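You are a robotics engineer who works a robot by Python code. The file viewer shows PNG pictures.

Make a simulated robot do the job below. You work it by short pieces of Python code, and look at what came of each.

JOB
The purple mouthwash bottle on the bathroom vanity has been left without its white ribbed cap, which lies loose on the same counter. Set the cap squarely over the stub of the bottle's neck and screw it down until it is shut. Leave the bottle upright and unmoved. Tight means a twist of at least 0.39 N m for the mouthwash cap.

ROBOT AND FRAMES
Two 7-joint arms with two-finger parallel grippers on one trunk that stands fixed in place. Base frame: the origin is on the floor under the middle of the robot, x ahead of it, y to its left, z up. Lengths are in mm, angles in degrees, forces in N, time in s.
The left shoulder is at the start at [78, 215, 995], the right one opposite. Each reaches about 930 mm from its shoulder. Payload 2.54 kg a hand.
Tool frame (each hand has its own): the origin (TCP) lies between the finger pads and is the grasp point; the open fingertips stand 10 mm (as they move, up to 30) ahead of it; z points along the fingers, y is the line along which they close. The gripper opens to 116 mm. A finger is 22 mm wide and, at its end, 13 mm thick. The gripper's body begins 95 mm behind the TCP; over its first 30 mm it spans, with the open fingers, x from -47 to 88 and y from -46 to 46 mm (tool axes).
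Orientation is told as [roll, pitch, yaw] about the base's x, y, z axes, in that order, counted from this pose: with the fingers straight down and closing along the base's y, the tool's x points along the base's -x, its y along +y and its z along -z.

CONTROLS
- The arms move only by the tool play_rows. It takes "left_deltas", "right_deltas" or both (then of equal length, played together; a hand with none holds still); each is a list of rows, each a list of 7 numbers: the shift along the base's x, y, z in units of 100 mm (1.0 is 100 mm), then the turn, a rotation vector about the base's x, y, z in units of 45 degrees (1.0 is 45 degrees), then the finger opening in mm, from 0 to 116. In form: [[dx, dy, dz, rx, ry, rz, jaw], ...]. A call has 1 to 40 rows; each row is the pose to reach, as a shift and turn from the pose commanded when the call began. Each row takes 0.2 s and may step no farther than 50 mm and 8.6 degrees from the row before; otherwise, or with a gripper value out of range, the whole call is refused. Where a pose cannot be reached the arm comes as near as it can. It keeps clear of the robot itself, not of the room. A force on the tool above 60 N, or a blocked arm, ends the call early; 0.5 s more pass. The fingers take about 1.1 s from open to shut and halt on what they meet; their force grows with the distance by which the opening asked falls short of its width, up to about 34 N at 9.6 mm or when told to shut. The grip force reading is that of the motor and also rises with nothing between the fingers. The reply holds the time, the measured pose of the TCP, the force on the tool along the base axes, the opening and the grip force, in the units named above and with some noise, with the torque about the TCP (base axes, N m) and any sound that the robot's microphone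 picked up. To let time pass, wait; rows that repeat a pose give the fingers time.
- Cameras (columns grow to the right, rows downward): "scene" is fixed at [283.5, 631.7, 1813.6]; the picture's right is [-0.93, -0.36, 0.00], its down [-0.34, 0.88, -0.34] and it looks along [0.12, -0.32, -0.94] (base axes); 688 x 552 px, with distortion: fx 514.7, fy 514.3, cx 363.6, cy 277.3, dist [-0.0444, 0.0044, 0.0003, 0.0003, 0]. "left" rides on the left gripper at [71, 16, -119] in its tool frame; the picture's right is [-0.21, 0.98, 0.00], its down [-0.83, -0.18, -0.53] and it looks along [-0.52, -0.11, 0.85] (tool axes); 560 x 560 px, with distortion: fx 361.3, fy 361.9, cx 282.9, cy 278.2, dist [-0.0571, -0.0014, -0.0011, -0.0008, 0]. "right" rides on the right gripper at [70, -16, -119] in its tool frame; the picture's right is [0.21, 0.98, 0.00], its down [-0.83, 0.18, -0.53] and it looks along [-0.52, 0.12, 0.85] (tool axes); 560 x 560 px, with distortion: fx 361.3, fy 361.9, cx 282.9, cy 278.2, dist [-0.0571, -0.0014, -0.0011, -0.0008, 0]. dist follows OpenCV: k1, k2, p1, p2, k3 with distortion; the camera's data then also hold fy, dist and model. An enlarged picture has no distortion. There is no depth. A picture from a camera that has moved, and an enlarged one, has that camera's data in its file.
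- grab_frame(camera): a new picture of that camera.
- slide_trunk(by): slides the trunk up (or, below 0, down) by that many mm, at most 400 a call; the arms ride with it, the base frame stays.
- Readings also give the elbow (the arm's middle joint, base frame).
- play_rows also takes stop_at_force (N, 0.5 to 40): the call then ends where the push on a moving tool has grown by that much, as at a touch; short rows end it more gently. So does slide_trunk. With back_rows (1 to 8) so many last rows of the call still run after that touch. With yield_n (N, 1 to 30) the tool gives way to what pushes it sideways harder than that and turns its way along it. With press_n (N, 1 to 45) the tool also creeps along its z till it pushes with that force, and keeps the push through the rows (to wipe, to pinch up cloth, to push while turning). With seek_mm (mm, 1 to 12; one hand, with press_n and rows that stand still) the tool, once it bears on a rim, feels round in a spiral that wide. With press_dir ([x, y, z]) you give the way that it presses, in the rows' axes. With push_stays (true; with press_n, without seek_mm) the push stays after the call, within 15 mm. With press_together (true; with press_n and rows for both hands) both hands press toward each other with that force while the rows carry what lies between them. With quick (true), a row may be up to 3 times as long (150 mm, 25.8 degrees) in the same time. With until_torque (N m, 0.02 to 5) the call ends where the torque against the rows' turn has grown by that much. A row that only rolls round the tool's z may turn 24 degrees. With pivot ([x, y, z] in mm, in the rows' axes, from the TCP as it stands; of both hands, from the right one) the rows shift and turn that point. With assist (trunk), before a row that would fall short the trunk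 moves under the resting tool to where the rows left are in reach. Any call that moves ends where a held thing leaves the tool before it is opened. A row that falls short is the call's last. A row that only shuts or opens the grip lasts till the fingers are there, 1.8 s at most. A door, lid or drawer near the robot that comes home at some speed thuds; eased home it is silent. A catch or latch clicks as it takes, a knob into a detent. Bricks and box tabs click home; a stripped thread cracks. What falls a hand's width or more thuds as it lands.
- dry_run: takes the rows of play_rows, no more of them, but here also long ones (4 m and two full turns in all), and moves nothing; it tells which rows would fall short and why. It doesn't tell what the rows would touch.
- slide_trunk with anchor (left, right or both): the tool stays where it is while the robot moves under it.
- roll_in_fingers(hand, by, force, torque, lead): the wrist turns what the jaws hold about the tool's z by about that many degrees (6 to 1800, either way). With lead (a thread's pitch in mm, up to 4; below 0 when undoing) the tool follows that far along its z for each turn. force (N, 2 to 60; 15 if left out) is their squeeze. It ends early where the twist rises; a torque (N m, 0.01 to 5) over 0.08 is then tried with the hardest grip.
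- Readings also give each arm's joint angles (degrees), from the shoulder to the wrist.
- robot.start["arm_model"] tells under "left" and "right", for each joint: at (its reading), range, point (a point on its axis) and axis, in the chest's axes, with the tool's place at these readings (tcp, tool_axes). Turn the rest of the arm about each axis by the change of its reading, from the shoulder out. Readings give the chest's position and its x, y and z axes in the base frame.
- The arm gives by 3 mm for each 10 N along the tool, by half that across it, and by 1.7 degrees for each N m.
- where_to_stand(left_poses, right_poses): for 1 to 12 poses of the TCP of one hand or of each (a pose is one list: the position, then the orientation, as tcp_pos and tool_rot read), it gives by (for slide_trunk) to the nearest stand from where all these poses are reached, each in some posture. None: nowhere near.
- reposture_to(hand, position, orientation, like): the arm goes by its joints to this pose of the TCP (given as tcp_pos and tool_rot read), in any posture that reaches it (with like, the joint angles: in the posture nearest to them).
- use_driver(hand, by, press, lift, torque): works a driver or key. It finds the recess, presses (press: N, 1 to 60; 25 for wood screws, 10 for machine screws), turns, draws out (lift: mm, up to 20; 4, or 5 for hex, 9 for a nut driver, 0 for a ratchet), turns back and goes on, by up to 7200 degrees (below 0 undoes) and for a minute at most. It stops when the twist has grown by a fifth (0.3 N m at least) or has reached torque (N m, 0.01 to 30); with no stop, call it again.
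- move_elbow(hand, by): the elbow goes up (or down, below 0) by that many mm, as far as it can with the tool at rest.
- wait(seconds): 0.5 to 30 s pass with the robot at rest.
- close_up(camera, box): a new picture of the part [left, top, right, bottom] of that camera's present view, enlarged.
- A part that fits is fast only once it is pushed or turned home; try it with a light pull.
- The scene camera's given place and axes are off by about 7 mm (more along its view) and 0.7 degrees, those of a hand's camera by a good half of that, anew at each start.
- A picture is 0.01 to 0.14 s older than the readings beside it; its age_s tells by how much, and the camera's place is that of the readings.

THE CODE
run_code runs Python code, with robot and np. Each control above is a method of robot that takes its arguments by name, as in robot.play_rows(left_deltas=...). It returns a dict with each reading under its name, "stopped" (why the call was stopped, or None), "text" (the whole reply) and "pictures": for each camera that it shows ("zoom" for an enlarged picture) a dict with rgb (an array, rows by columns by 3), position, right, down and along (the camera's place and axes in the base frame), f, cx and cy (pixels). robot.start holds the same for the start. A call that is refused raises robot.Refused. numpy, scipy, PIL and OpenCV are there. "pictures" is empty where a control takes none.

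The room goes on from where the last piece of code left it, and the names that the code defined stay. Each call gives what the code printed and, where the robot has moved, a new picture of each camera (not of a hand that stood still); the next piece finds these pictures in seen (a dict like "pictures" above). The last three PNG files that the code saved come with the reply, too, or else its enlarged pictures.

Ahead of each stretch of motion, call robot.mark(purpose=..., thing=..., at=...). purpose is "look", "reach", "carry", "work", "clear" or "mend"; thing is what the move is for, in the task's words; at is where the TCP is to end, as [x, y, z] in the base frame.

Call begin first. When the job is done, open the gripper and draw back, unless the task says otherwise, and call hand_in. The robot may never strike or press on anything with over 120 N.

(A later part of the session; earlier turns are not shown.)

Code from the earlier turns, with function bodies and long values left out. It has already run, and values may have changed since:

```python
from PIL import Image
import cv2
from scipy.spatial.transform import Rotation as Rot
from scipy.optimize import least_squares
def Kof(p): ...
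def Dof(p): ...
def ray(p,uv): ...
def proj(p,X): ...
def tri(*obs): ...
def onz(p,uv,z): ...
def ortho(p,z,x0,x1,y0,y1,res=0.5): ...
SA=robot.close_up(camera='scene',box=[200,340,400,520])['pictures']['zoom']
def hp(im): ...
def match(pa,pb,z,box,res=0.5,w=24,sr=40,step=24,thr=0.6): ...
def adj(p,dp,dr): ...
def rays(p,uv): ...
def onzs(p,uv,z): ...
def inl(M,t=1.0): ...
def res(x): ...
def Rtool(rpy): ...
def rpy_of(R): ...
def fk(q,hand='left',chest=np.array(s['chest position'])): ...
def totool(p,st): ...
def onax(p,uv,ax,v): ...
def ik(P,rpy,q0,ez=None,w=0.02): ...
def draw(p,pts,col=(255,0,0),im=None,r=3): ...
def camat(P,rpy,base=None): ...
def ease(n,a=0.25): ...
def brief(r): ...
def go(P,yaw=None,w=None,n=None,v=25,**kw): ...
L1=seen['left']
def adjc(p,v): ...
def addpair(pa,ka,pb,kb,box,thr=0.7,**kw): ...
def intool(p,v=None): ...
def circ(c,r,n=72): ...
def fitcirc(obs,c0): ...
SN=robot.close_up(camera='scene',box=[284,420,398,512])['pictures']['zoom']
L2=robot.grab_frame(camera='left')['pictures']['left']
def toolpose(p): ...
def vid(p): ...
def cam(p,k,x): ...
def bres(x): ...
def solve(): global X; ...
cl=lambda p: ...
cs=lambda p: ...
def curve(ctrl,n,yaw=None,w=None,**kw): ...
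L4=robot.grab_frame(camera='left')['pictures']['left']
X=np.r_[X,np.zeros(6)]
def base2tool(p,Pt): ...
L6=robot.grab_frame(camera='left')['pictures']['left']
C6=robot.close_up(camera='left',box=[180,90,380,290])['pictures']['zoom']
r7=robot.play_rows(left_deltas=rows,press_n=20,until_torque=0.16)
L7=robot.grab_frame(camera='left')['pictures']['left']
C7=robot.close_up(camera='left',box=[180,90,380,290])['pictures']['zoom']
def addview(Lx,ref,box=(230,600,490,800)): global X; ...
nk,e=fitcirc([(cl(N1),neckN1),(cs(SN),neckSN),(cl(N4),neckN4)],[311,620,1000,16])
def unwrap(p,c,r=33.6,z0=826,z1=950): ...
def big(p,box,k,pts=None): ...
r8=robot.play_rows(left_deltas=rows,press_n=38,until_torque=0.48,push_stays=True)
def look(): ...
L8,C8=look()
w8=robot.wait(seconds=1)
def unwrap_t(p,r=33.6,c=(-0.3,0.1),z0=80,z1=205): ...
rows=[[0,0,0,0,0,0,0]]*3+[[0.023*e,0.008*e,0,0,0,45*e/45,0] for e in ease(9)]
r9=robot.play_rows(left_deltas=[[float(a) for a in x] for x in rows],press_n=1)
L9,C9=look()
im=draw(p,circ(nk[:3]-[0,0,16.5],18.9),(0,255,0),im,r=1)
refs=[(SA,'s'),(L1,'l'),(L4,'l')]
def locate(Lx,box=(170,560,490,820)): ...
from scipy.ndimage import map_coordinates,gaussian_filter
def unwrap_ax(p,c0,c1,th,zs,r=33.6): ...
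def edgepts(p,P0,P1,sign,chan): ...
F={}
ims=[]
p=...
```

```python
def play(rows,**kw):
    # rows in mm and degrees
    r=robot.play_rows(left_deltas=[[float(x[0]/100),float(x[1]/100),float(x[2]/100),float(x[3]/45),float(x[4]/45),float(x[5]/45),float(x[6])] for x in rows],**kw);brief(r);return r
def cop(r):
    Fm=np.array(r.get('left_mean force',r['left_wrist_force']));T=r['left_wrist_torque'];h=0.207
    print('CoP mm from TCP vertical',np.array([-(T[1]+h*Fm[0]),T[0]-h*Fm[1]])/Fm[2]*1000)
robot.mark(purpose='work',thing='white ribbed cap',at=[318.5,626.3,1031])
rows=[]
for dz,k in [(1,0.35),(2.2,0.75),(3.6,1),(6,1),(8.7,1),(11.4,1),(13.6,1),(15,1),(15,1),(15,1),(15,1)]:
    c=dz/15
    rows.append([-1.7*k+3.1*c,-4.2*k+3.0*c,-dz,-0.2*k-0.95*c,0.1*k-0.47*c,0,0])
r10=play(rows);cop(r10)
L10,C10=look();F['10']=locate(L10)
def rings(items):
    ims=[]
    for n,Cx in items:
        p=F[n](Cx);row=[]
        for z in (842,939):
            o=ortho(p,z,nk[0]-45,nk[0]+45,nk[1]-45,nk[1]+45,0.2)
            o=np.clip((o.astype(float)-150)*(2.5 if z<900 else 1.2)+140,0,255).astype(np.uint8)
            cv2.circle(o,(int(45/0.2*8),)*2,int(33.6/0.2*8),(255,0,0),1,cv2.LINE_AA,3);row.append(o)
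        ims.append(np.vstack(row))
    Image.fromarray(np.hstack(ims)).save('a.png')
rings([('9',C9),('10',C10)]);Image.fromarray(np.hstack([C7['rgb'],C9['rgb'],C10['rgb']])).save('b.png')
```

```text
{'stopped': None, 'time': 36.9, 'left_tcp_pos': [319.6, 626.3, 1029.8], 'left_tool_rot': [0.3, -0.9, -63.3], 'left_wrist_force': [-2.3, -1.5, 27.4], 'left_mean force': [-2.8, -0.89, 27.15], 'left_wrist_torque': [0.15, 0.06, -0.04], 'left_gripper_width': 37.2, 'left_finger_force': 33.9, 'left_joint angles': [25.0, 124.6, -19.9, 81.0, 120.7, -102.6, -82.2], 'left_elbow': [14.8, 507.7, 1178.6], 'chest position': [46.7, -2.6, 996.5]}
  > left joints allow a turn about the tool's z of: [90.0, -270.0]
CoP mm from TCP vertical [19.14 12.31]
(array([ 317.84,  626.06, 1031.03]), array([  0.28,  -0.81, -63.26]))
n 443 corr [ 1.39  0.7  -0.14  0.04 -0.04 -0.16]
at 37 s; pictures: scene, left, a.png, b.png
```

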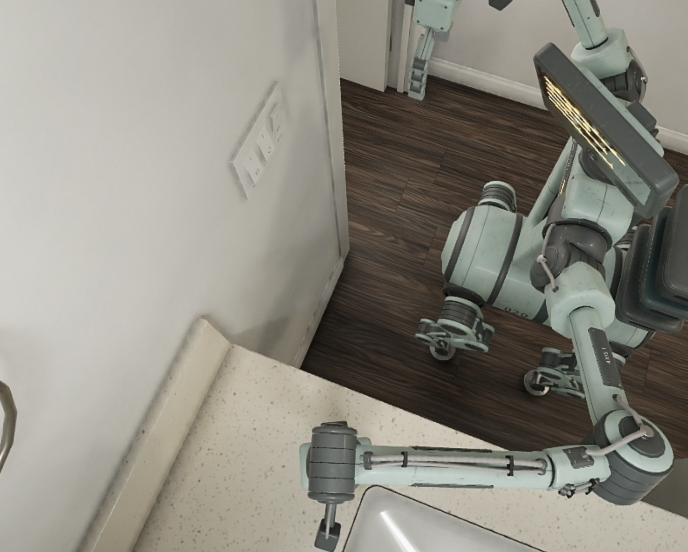

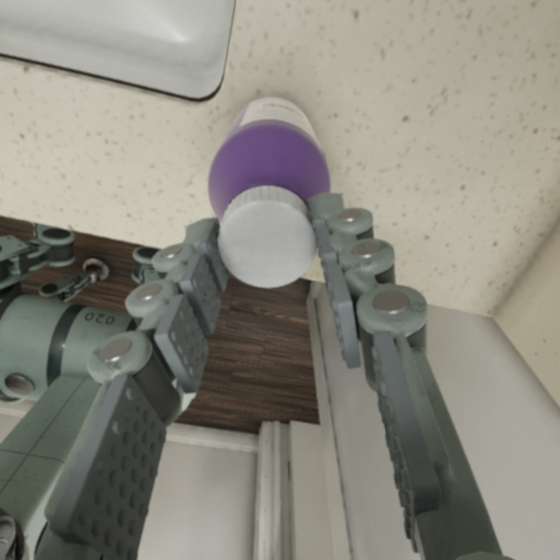

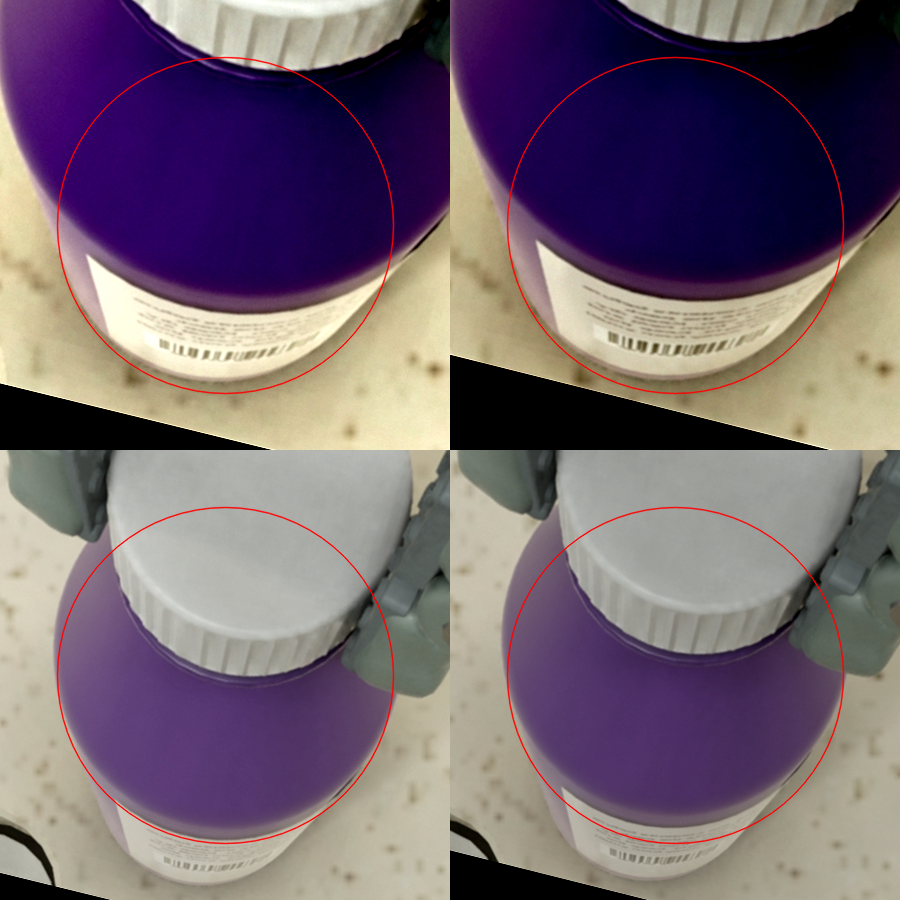

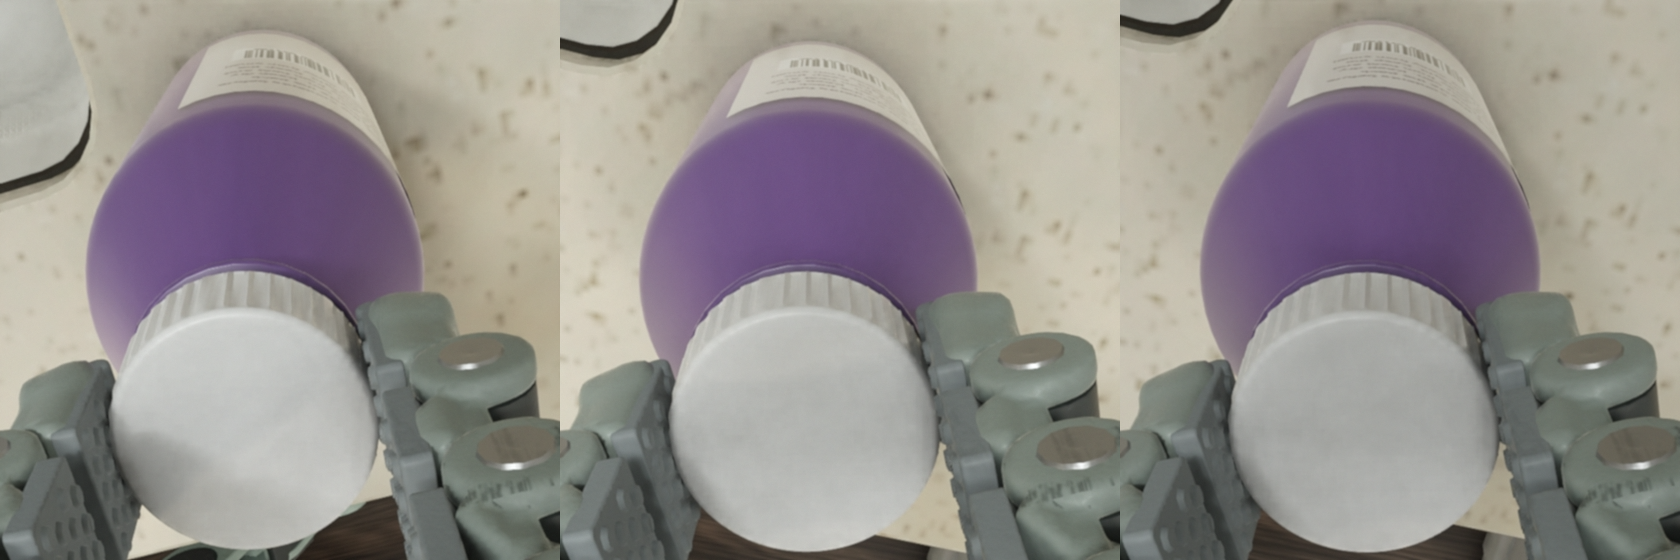

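```python
rows=[[0.7*e,1.2*e,-11*e,-1.1*e,1.3*e,0,0] for e in list(ease(5))+[1,1,1]]
r11=play(rows);cop(r11)
L11,C11=look();F['11']=locate(L11)
rings([('10',C10),('11',C11)]);Image.fromarray(np.hstack([C10['rgb'],C11['rgb']])).save('b.png')
```

```text
{'stopped': None, 'time': 38.6, 'left_tcp_pos': [319.2, 626.8, 1026.4], 'left_tool_rot': [-1.0, -1.6, -63.5], 'left_wrist_force': [-3.7, -2.0, 37.6], 'left_mean force': [-4.02, -2.03, 38.91], 'left_wrist_torque': [-0.11, 0.08, -0.07], 'left_gripper_width': 37.2, 'left_finger_force': 33.9, 'left_joint angles': [24.2, 123.6, -19.7, 80.0, 120.9, -103.4, -82.7], 'left_elbow': [14.5, 510.5, 1175.2], 'chest position': [46.1, -2.9, 995.6]}
  > left joints allow a turn about the tool's z of: [90.0, -270.0]
CoP mm from TCP vertical [19.33  7.97]
(array([ 318.51,  625.35, 1026.38]), array([ -0.98,  -1.5 , -63.51]))
n 420 corr [ 0.73  1.54 -0.5   0.01 -0.02 -0.06]
at 39 s; pictures: scene, left, a.png, b.png
```

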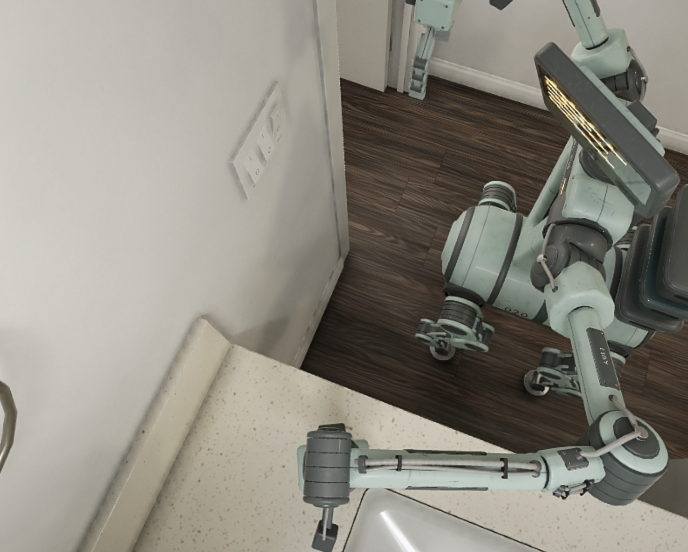

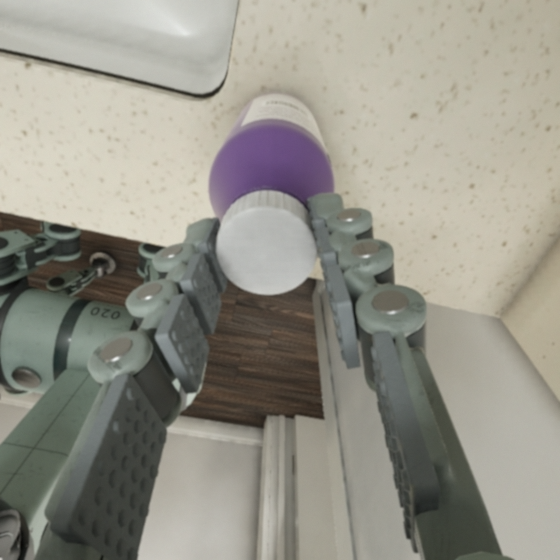

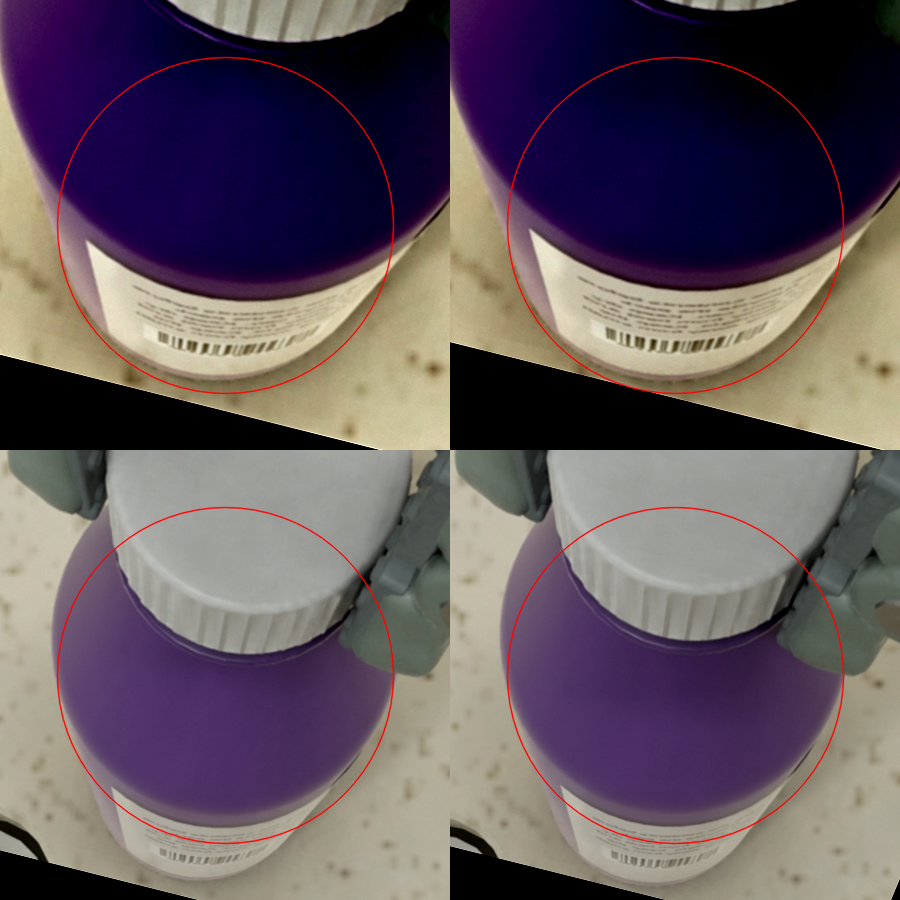

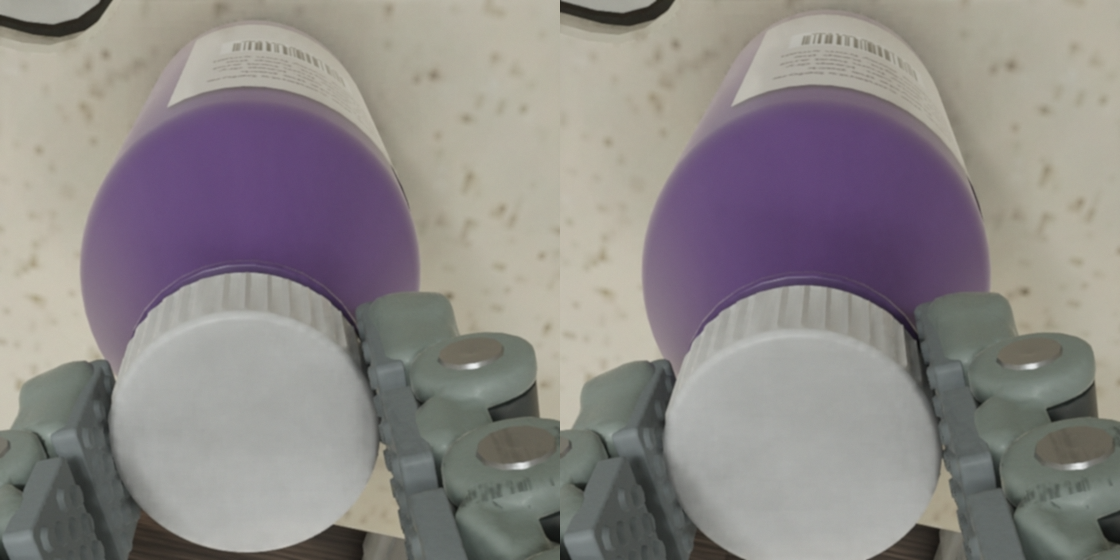

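```python
def tilt(p):
    t,e=toolpose(p);return Rot.from_euler('z',e[2],degrees=True).apply([e[0],e[1],0])[:2]
robot.mark(purpose='mend',thing='white ribbed cap',at=[318.8,626.3,1049])
rows=[[-3.4*e,-4.0*e,21*e,2.17*e,-0.73*e,0,0] for e in ease(5)]
b=rows[-1]
rows+=[b[:6]+[46]]
rows+=[[b[0],b[1],21+23.5*e,b[3],b[4],0,46] for e in ease(4)]
rows+=[rows[-1][:6]+[28]]
r12=play(rows)
L12,C12=look();F['12']=locate(L12);print(tilt(L12))
rings([('11',C11),('12',C12)]);Image.fromarray(np.hstack([C12['rgb']])).save('b.png')
```

```text
{'stopped': None, 'time': 42.3, 'left_tcp_pos': [320.3, 626.7, 1048.8], 'left_tool_rot': [-0.1, 0.2, -63.7], 'left_wrist_force': [-0.3, 0.4, 0.9], 'left_wrist_torque': [0.01, 0.01, 0.03], 'left_gripper_width': 28.1, 'left_finger_force': 0.1, 'left_joint angles': [21.6, 127.6, -17.9, 78.9, 122.9, -103.5, -83.9], 'left_elbow': [20.2, 497.4, 1193.9], 'chest position': [48.6, -0.0, 996.0]}
  > left joints allow a turn about the tool's z of: [90.0, -270.0]
(array([ 319.69,  627.02, 1049.92]), array([ -0.06,   0.32, -63.63]))
n 505 corr [ 0.15 -0.12 -0.36 -0.09  0.1  -0.03]
[0.26 0.2 ]
at 42 s; pictures: scene, right, left, a.png, b.png
```

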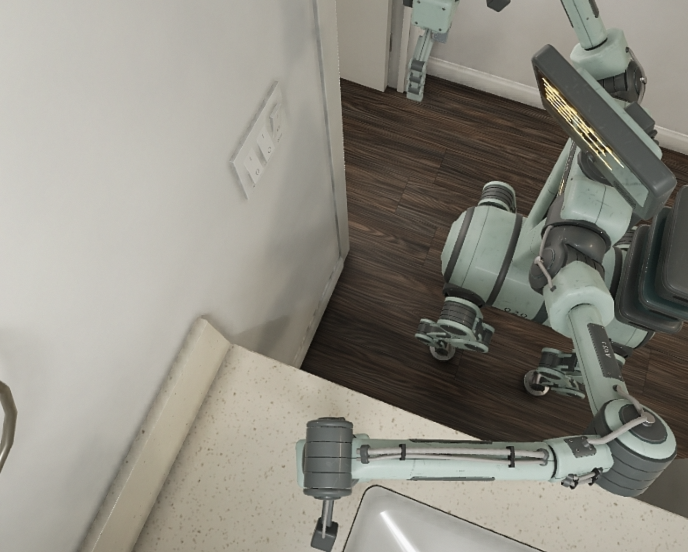

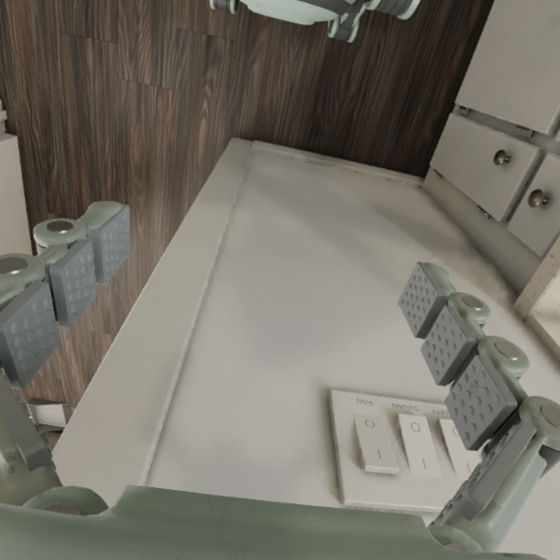

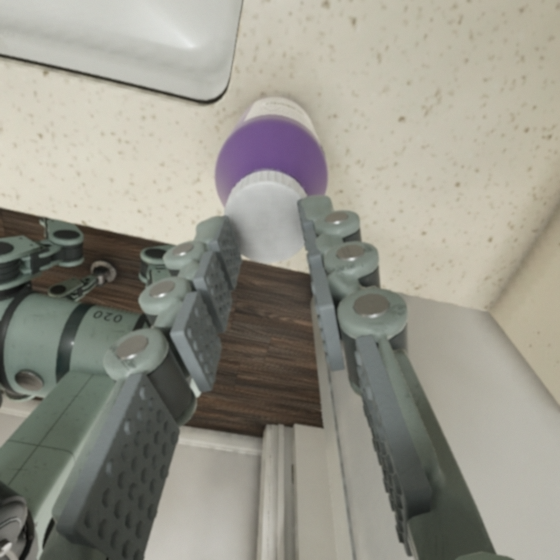

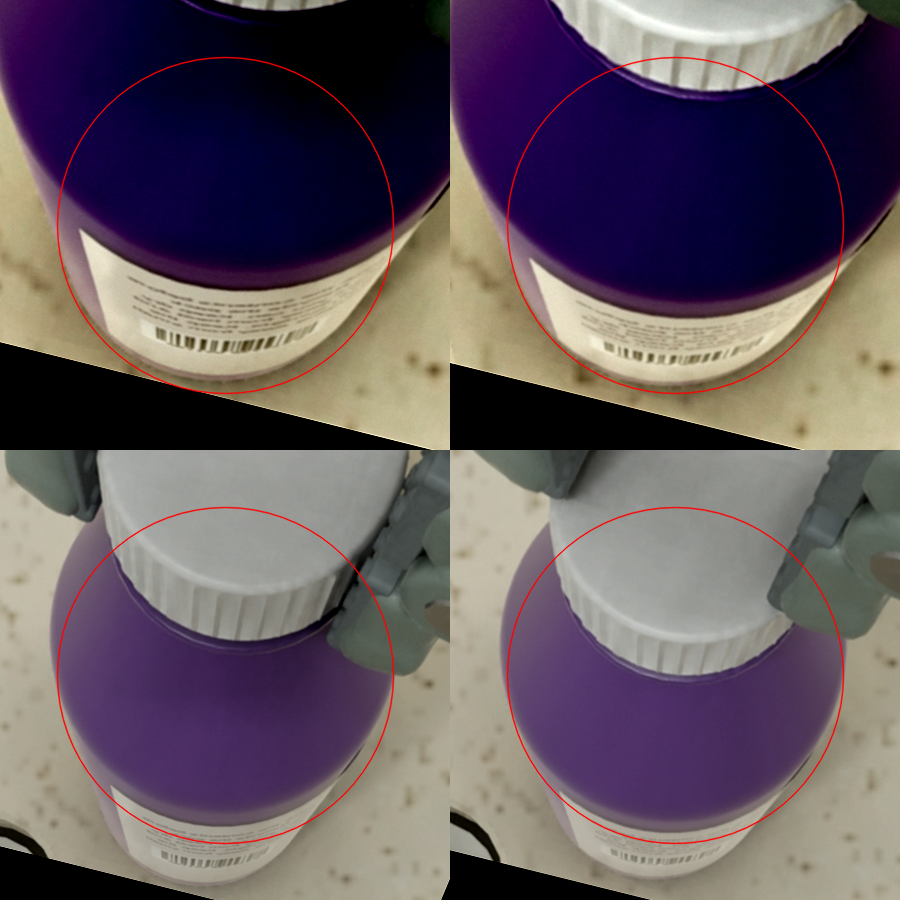

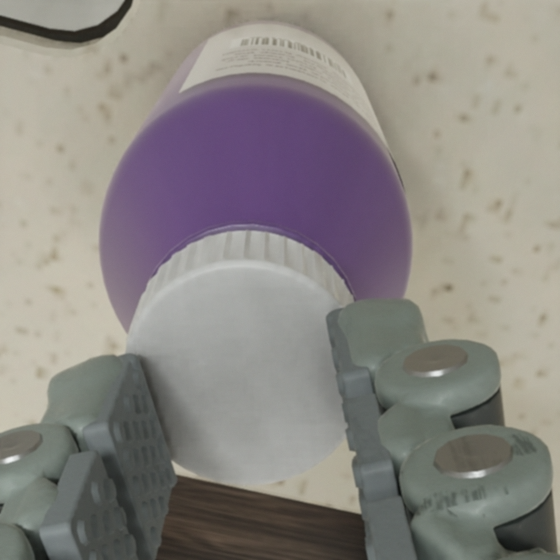

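```python
K12=robot.close_up(camera='left',box=[205,155,335,285])['pictures']['zoom']
pts=[(128,345),(145,307),(190,272),(245,260),(295,272),(330,298),(240,484),(290,476),(330,452),(185,468)]
p=F['12'](C12)
def fit2(p,pts,z):
    P_=onzs(p,pts,z)[:,:2];return least_squares(lambda c:np.linalg.norm(P_-c[:2],axis=1)-c[2],[*P_.mean(0),19]).x
for z in(1014,1014.7,1015.5):print(z,fit2(p,pts,z))
print(fit2(intool(C12),pts,34.9))
t=intool(C12)
for uv,xx in [((138,355),11),((177,482),-11),((326,314),11)]: print(onax(t,uv,0,xx))
c12=fit2(p,pts,1014.7)
im=draw(F['12'](K12),circ([*c12[:2],1014.7],c12[2]),r=1);Image.fromarray(np.hstack([K12['rgb'],im])).save('a.png')
print('label end',np.degrees(np.arctan2(*(onz(p,(179,93),939)[:2]-c12[:2])[::-1])))
```

```text
1014 [318.99 626.98  18.71]
1014.7 [318.94 627.29  18.62]
1015.5 [318.89 627.64  18.52]
[ 0.63 -0.23 18.64]
[ 11.   -13.31  27.26]
[-11.   -13.76  27.91]
[11.   14.46 27.67]
label end 131.0881704252472
at 42 s; pictures: a.png
```

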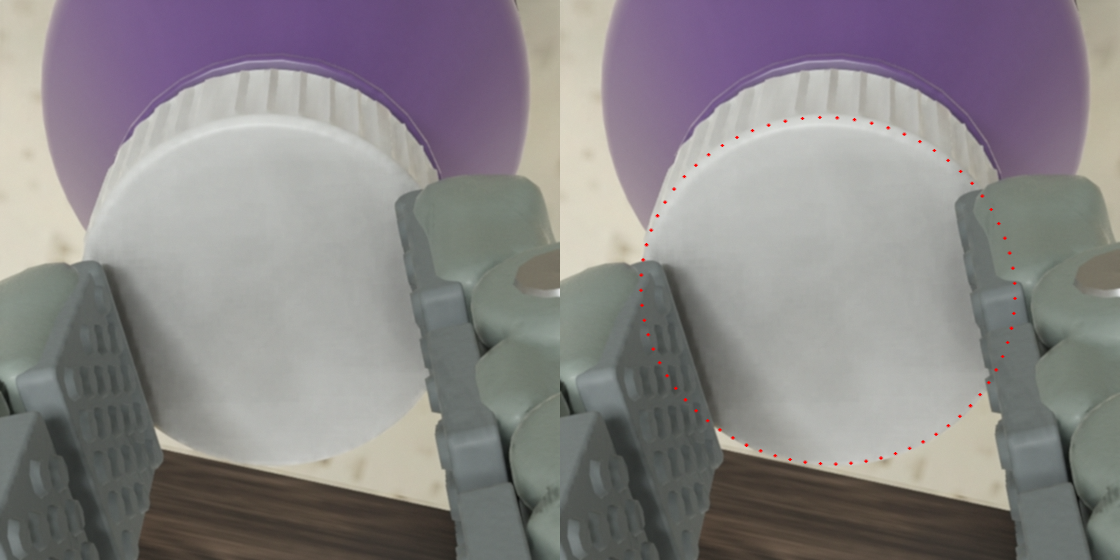

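```python
robot.mark(purpose='work',thing='white ribbed cap',at=[318.9,627.3,1043])
def ff(dF): return np.array([0.058*dF,0.08*dF,-0.53*dF,-0.018*dF,0.027*dF,0])
rows=[]
for dz in [1.8,4.3,7,10,13.5,17,20.5,23.5,26,27.3,27.3,27.3,27.3]:
    k=min(1,dz/4.3);dF=max(0,dz-6.3)/0.53
    v=np.array([-0.8*k,0.3*k,-min(dz,6.3),-0.2*k,-0.25*k,0])+ff(dF)
    rows.append(list(v)+[28])
r13=play(rows)
def cop(r,h=0.219):
    Fm=np.array(r.get('left_mean force',r['left_wrist_force']));T=r['left_wrist_torque']
    print('CoP base',np.array([-(T[1]+h*Fm[0]),T[0]-h*Fm[1]])/Fm[2]*1000,'CoP cap',np.array([-(T[1]+0.029*Fm[0]),T[0]-0.029*Fm[1]])/Fm[2]*1000)
cop(r13)
L13,C13=look();F['13']=locate(L13);print(tilt(L13))
```

```text
{'stopped': None, 'time': 45.0, 'left_tcp_pos': [320.1, 627.3, 1044.8], 'left_tool_rot': [0.0, 0.1, -63.4], 'left_wrist_force': [-1.1, 0.5, 41.4], 'left_mean force': [-0.68, 0.5, 41.4], 'left_wrist_torque': [0.0, 0.06, -0.05], 'left_gripper_width': 30.7, 'left_finger_force': 8.2, 'left_joint angles': [22.0, 126.4, -18.3, 79.0, 122.0, -103.3, -83.7], 'left_elbow': [22.6, 500.5, 1192.1], 'chest position': [46.6, -4.0, 994.1]}
  > left joints allow a turn about the tool's z of: [90.0, -270.0]
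CoP base [ 2.15 -2.64] CoP cap [-0.97 -0.35]
(array([ 318.26,  626.66, 1045.79]), array([ -0.07,   0.27, -63.53]))
n 491 corr [ 0.71  0.45 -0.66 -0.09  0.02 -0.06]
[0.21 0.18]
at 45 s; pictures: scene, right, left, 083_zoom.png
```

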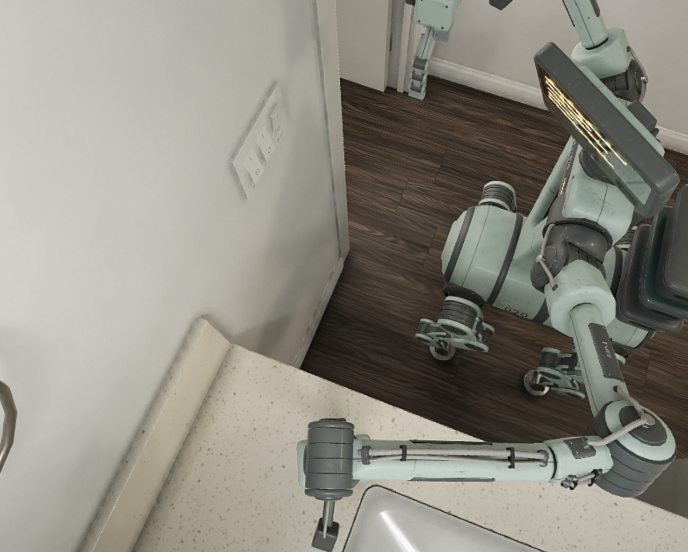

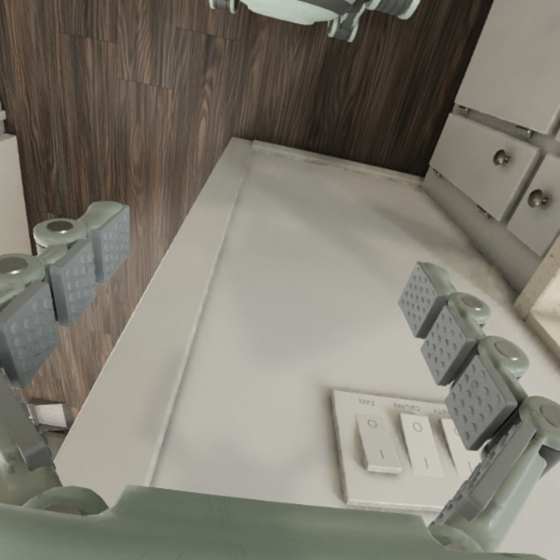

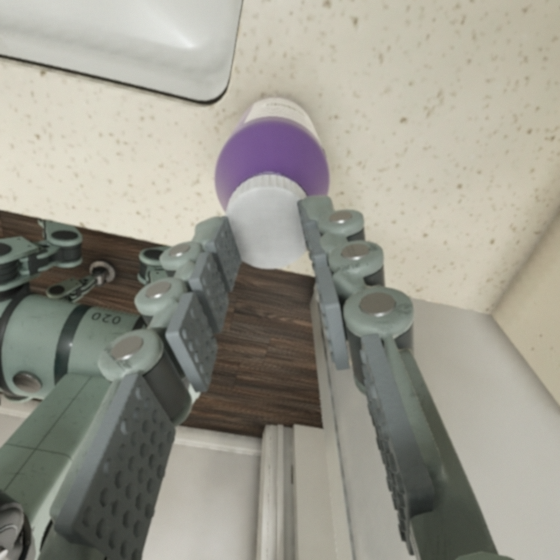

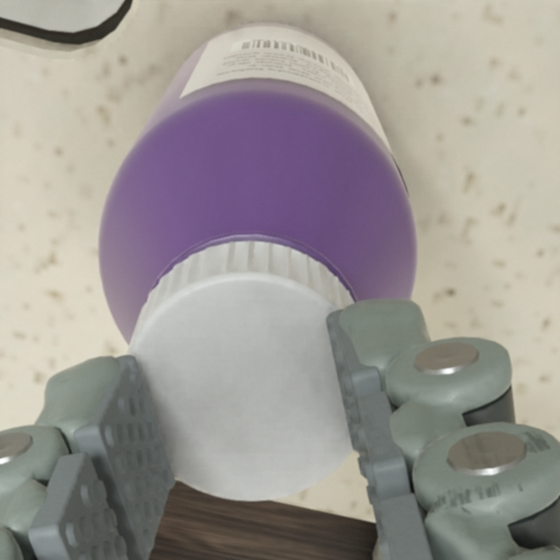

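```python
v=ff(13.5)+np.array([-0.1,0.1,0,0,0,0])
rows=[list(v*e)+[28] for e in ease(4)]
rows+=[list(v[:5])+[-a,28] for a in np.cumsum([0.4]+[0.8]*12)]
r14=play(rows,until_torque=0.5);cop(r14)
L14,C14=look();F['14']=locate(L14);print(tilt(L14))
def unw(p,c,a0,a1,r,z0,z1,da=0.1,dz=0.5):
    th=np.radians(np.arange(a0,a1,da));zs=np.arange(z1,z0,-dz)
    T,Z=np.meshgrid(th,zs);P=np.stack([c[0]+r*np.cos(T).ravel(),c[1]+r*np.sin(T).ravel(),Z.ravel()],1)
    uv=proj(p,P).reshape(T.shape+(2,)).astype(np.float32)
    return cv2.remap(p['rgb'],uv[...,0],uv[...,1],cv2.INTER_CUBIC)
def strip(items):
    ims=[]
    for n,Cx,c in items:
        p=F[n](Cx);o=unw(p,c,60,170,19.1,996,1017,dz=0.25);o=np.clip((o.astype(float)-165)*4+140,0,255).astype(np.uint8)
        ims+=[o,unw(p,c,60,170,33.6,835,945,dz=0.7)]
    Image.fromarray(np.vstack(ims)).save('u.png')
strip([('13',C13,c12),('14',C14,c12)]);Image.fromarray(np.hstack([C13['rgb'],C14['rgb']])).save('b.png')
```

```text
{'stopped': None, 'time': 48.6, 'left_tcp_pos': [320.2, 627.6, 1044.4], 'left_tool_rot': [-0.4, 0.0, -72.3], 'left_wrist_force': [-0.5, -0.6, 54.0], 'left_wrist_torque': [-0.03, 0.11, 0.49], 'left_gripper_width': 31.5, 'left_finger_force': 12.2, 'left_joint angles': [22.0, 125.2, -17.4, 78.4, 121.1, -104.4, -92.2], 'left_elbow': [20.6, 505.8, 1184.9], 'chest position': [45.7, -3.8, 995.2]}
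  > left joints allow a turn about the tool's z of: [80.0, -280.0]
CoP base [-0.01  1.88] CoP cap [-1.77 -0.23]
(array([ 318.62,  626.17, 1045.06]), array([ -0.51,  -0.01, -72.23]))
n 461 corr [-0.04  1.19 -0.21 -0.03 -0.04  0.37]
[-0.17  0.48]
at 49 s; pictures: scene, left, u.png, b.png
```

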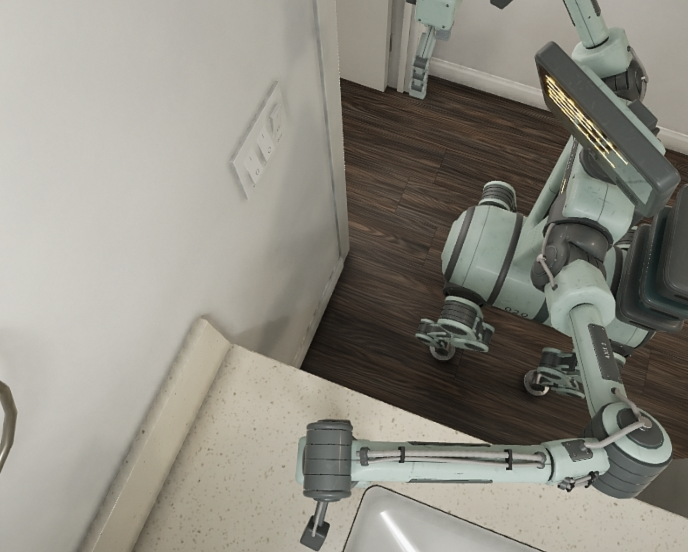

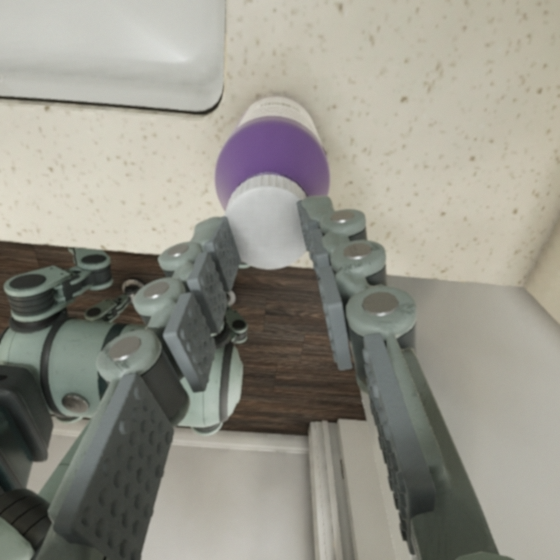

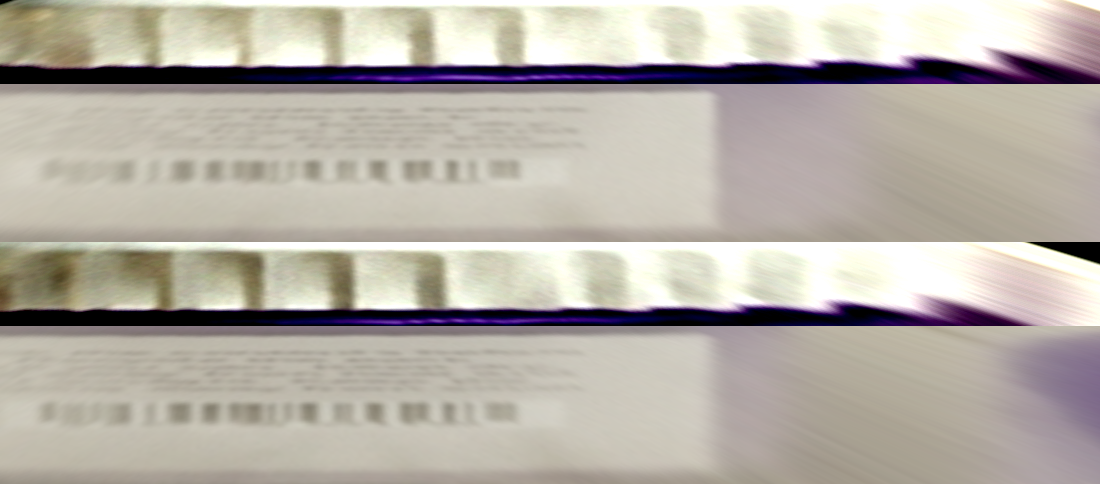

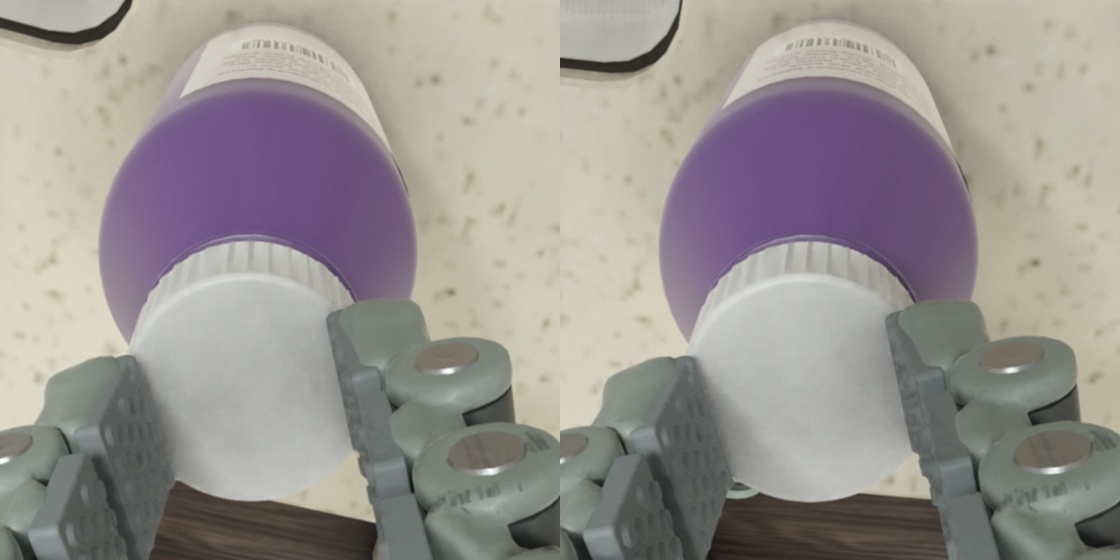

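```python
rows=[[0,0,0,0,0,-a,28] for a in np.cumsum([0.5]+[0.8]*7)]
r15=play(rows,until_torque=0.35);cop(r15)
L15,C15=look();F['15']=locate(L15);print(tilt(L15))
strip([('14',C14,c12),('15',C15,c12)]);Image.fromarray(np.hstack([C14['rgb'],C15['rgb']])).save('b.png')
```

```text
{'stopped': None, 'time': 50.3, 'left_tcp_pos': [319.5, 626.2, 1045.3], 'left_tool_rot': [-0.7, 0.2, -78.3], 'left_wrist_force': [-1.2, -1.1, 51.7], 'left_wrist_torque': [-0.01, 0.1, 0.52], 'left_gripper_width': 32.1, 'left_finger_force': 13.0, 'left_joint angles': [22.3, 124.3, -16.6, 78.6, 119.9, -105.3, -97.7], 'left_elbow': [23.0, 503.6, 1179.7], 'chest position': [45.7, -3.9, 995.2]}
  > left joints allow a turn about the tool's z of: [80.0, -290.0]
CoP base [3.15 4.47] CoP cap [-1.26  0.42]
(array([ 317.7 ,  625.65, 1043.14]), array([ -0.65,   0.04, -78.46]))
n 433 corr [1.12 1.33 1.21 0.02 0.05 0.28]
[-0.1   0.65]
at 50 s; pictures: scene, left, u.png, b.png
```

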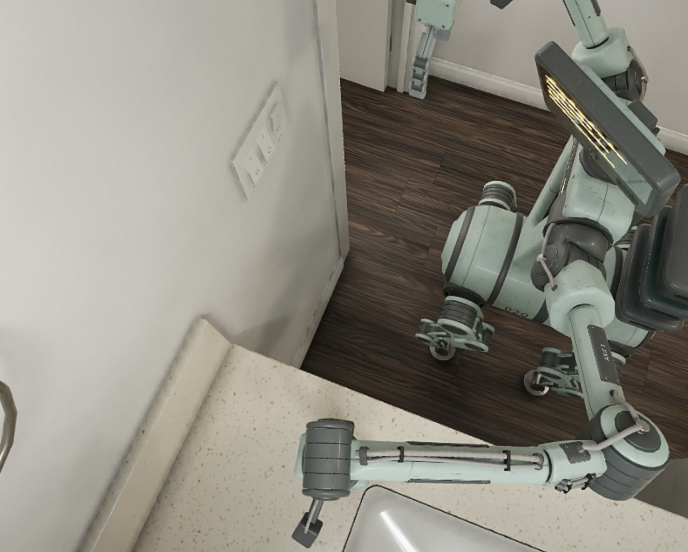

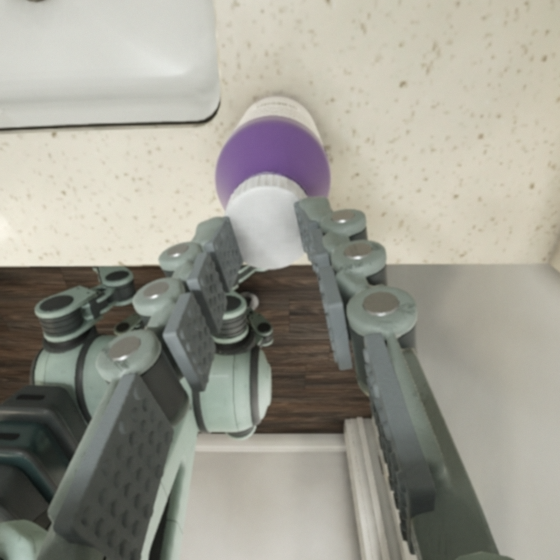

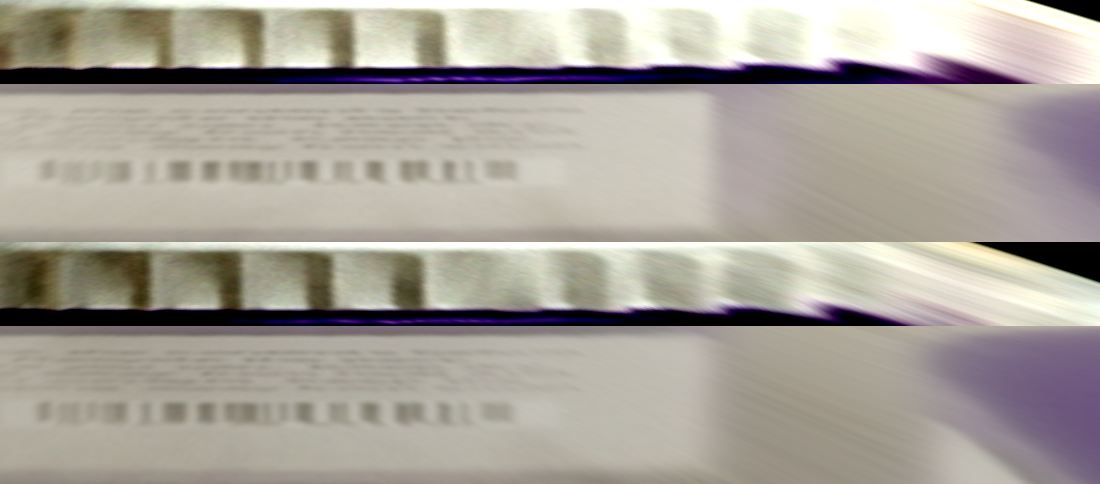

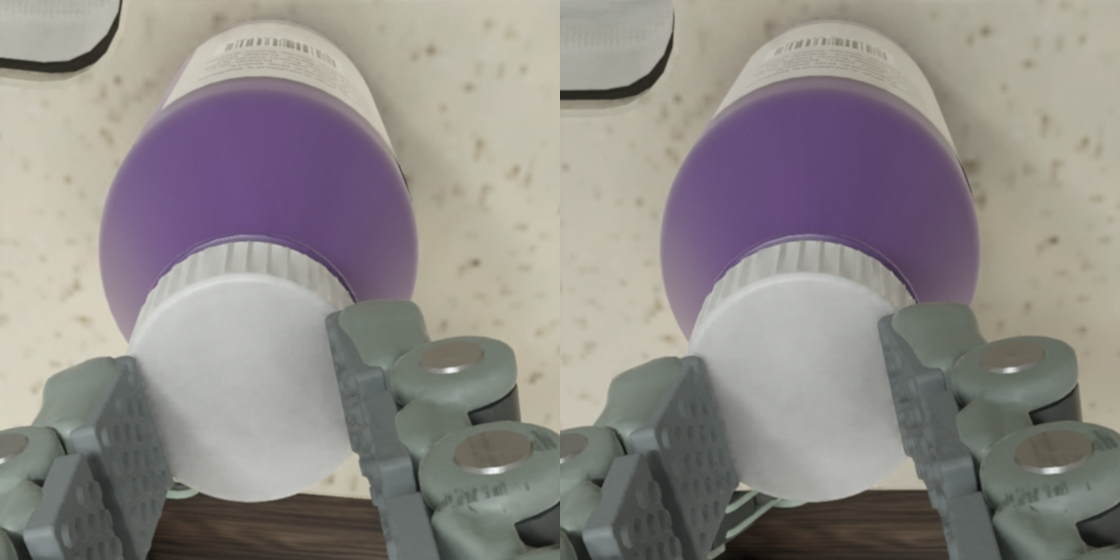

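```python
robot.mark(purpose='clear',thing='white ribbed cap',at=[340,490,1135])
v=-ff(54);v[2]=30
rows=[list(v*e)+[28] for e in (0.08,0.27,0.5,0.75,1.0)]
for dx,dy,dz,w in [(0,0,10,28),(0,-2,25,80),(2,-10,43,80),(4,-27,60,80),(8,-51,73,80),(12,-79,82,80),(17,-106,87,80),(20,-127,89.5,80),(21,-137,90,80)]:
    rows.append(list(v+np.array([dx,dy,dz,0,0,0]))+[w])
r16=play(rows)
SE=robot.close_up(camera='scene',box=[284,420,398,512])['pictures']['zoom']
Image.fromarray(np.hstack([SN['rgb'],draw(cs(SE),circ([nk[0],nk[1],1014.7],18.7),r=1)])).save('a.png')
```

```text
{'stopped': None, 'time': 53.6, 'left_tcp_pos': [339.6, 488.7, 1135.3], 'left_tool_rot': [-0.2, 0.4, -79.5], 'left_wrist_force': [0.2, -0.4, -0.4], 'left_wrist_torque': [-0.03, 0.0, -0.02], 'left_gripper_width': 79.4, 'left_finger_force': 0.0, 'left_joint angles': [16.4, 137.6, -1.3, 85.8, 136.0, -108.8, -83.6], 'left_elbow': [23.6, 451.7, 1247.4], 'chest position': [48.2, 0.0, 995.1]}
  > left joints allow a turn about the tool's z of: [90.0, -260.0]
at 54 s; pictures: scene, right, left, a.png
```

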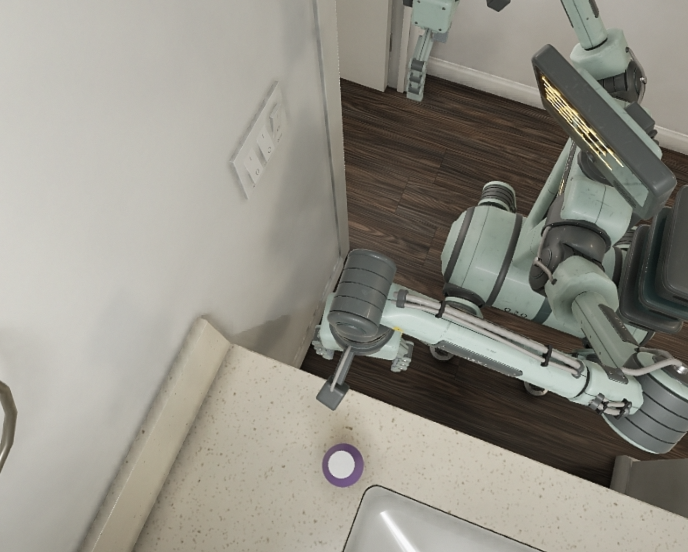

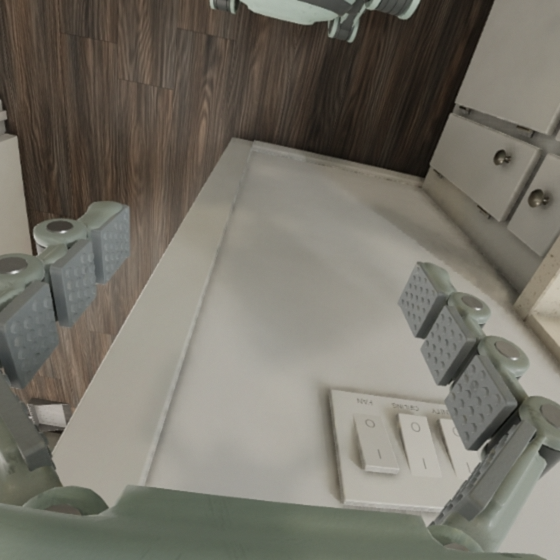

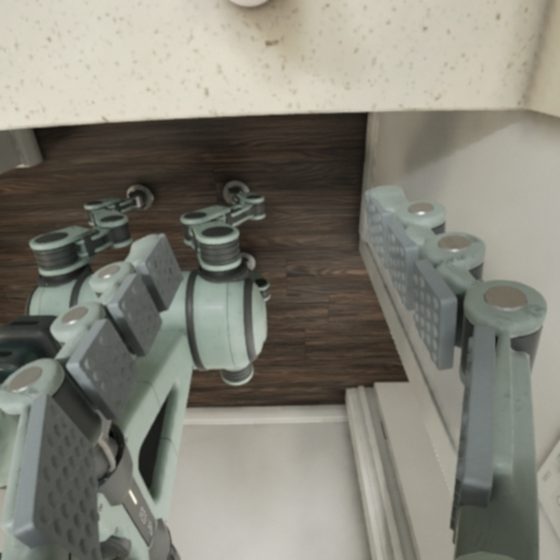

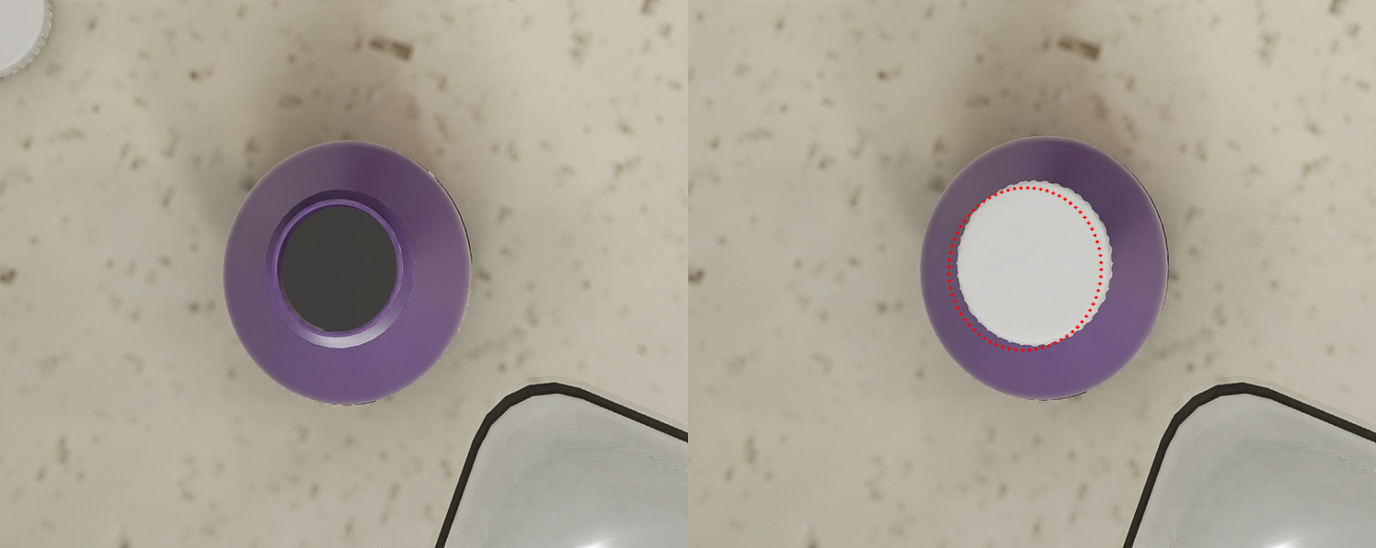

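Request:
hand_in()

```text
Handed in.
```

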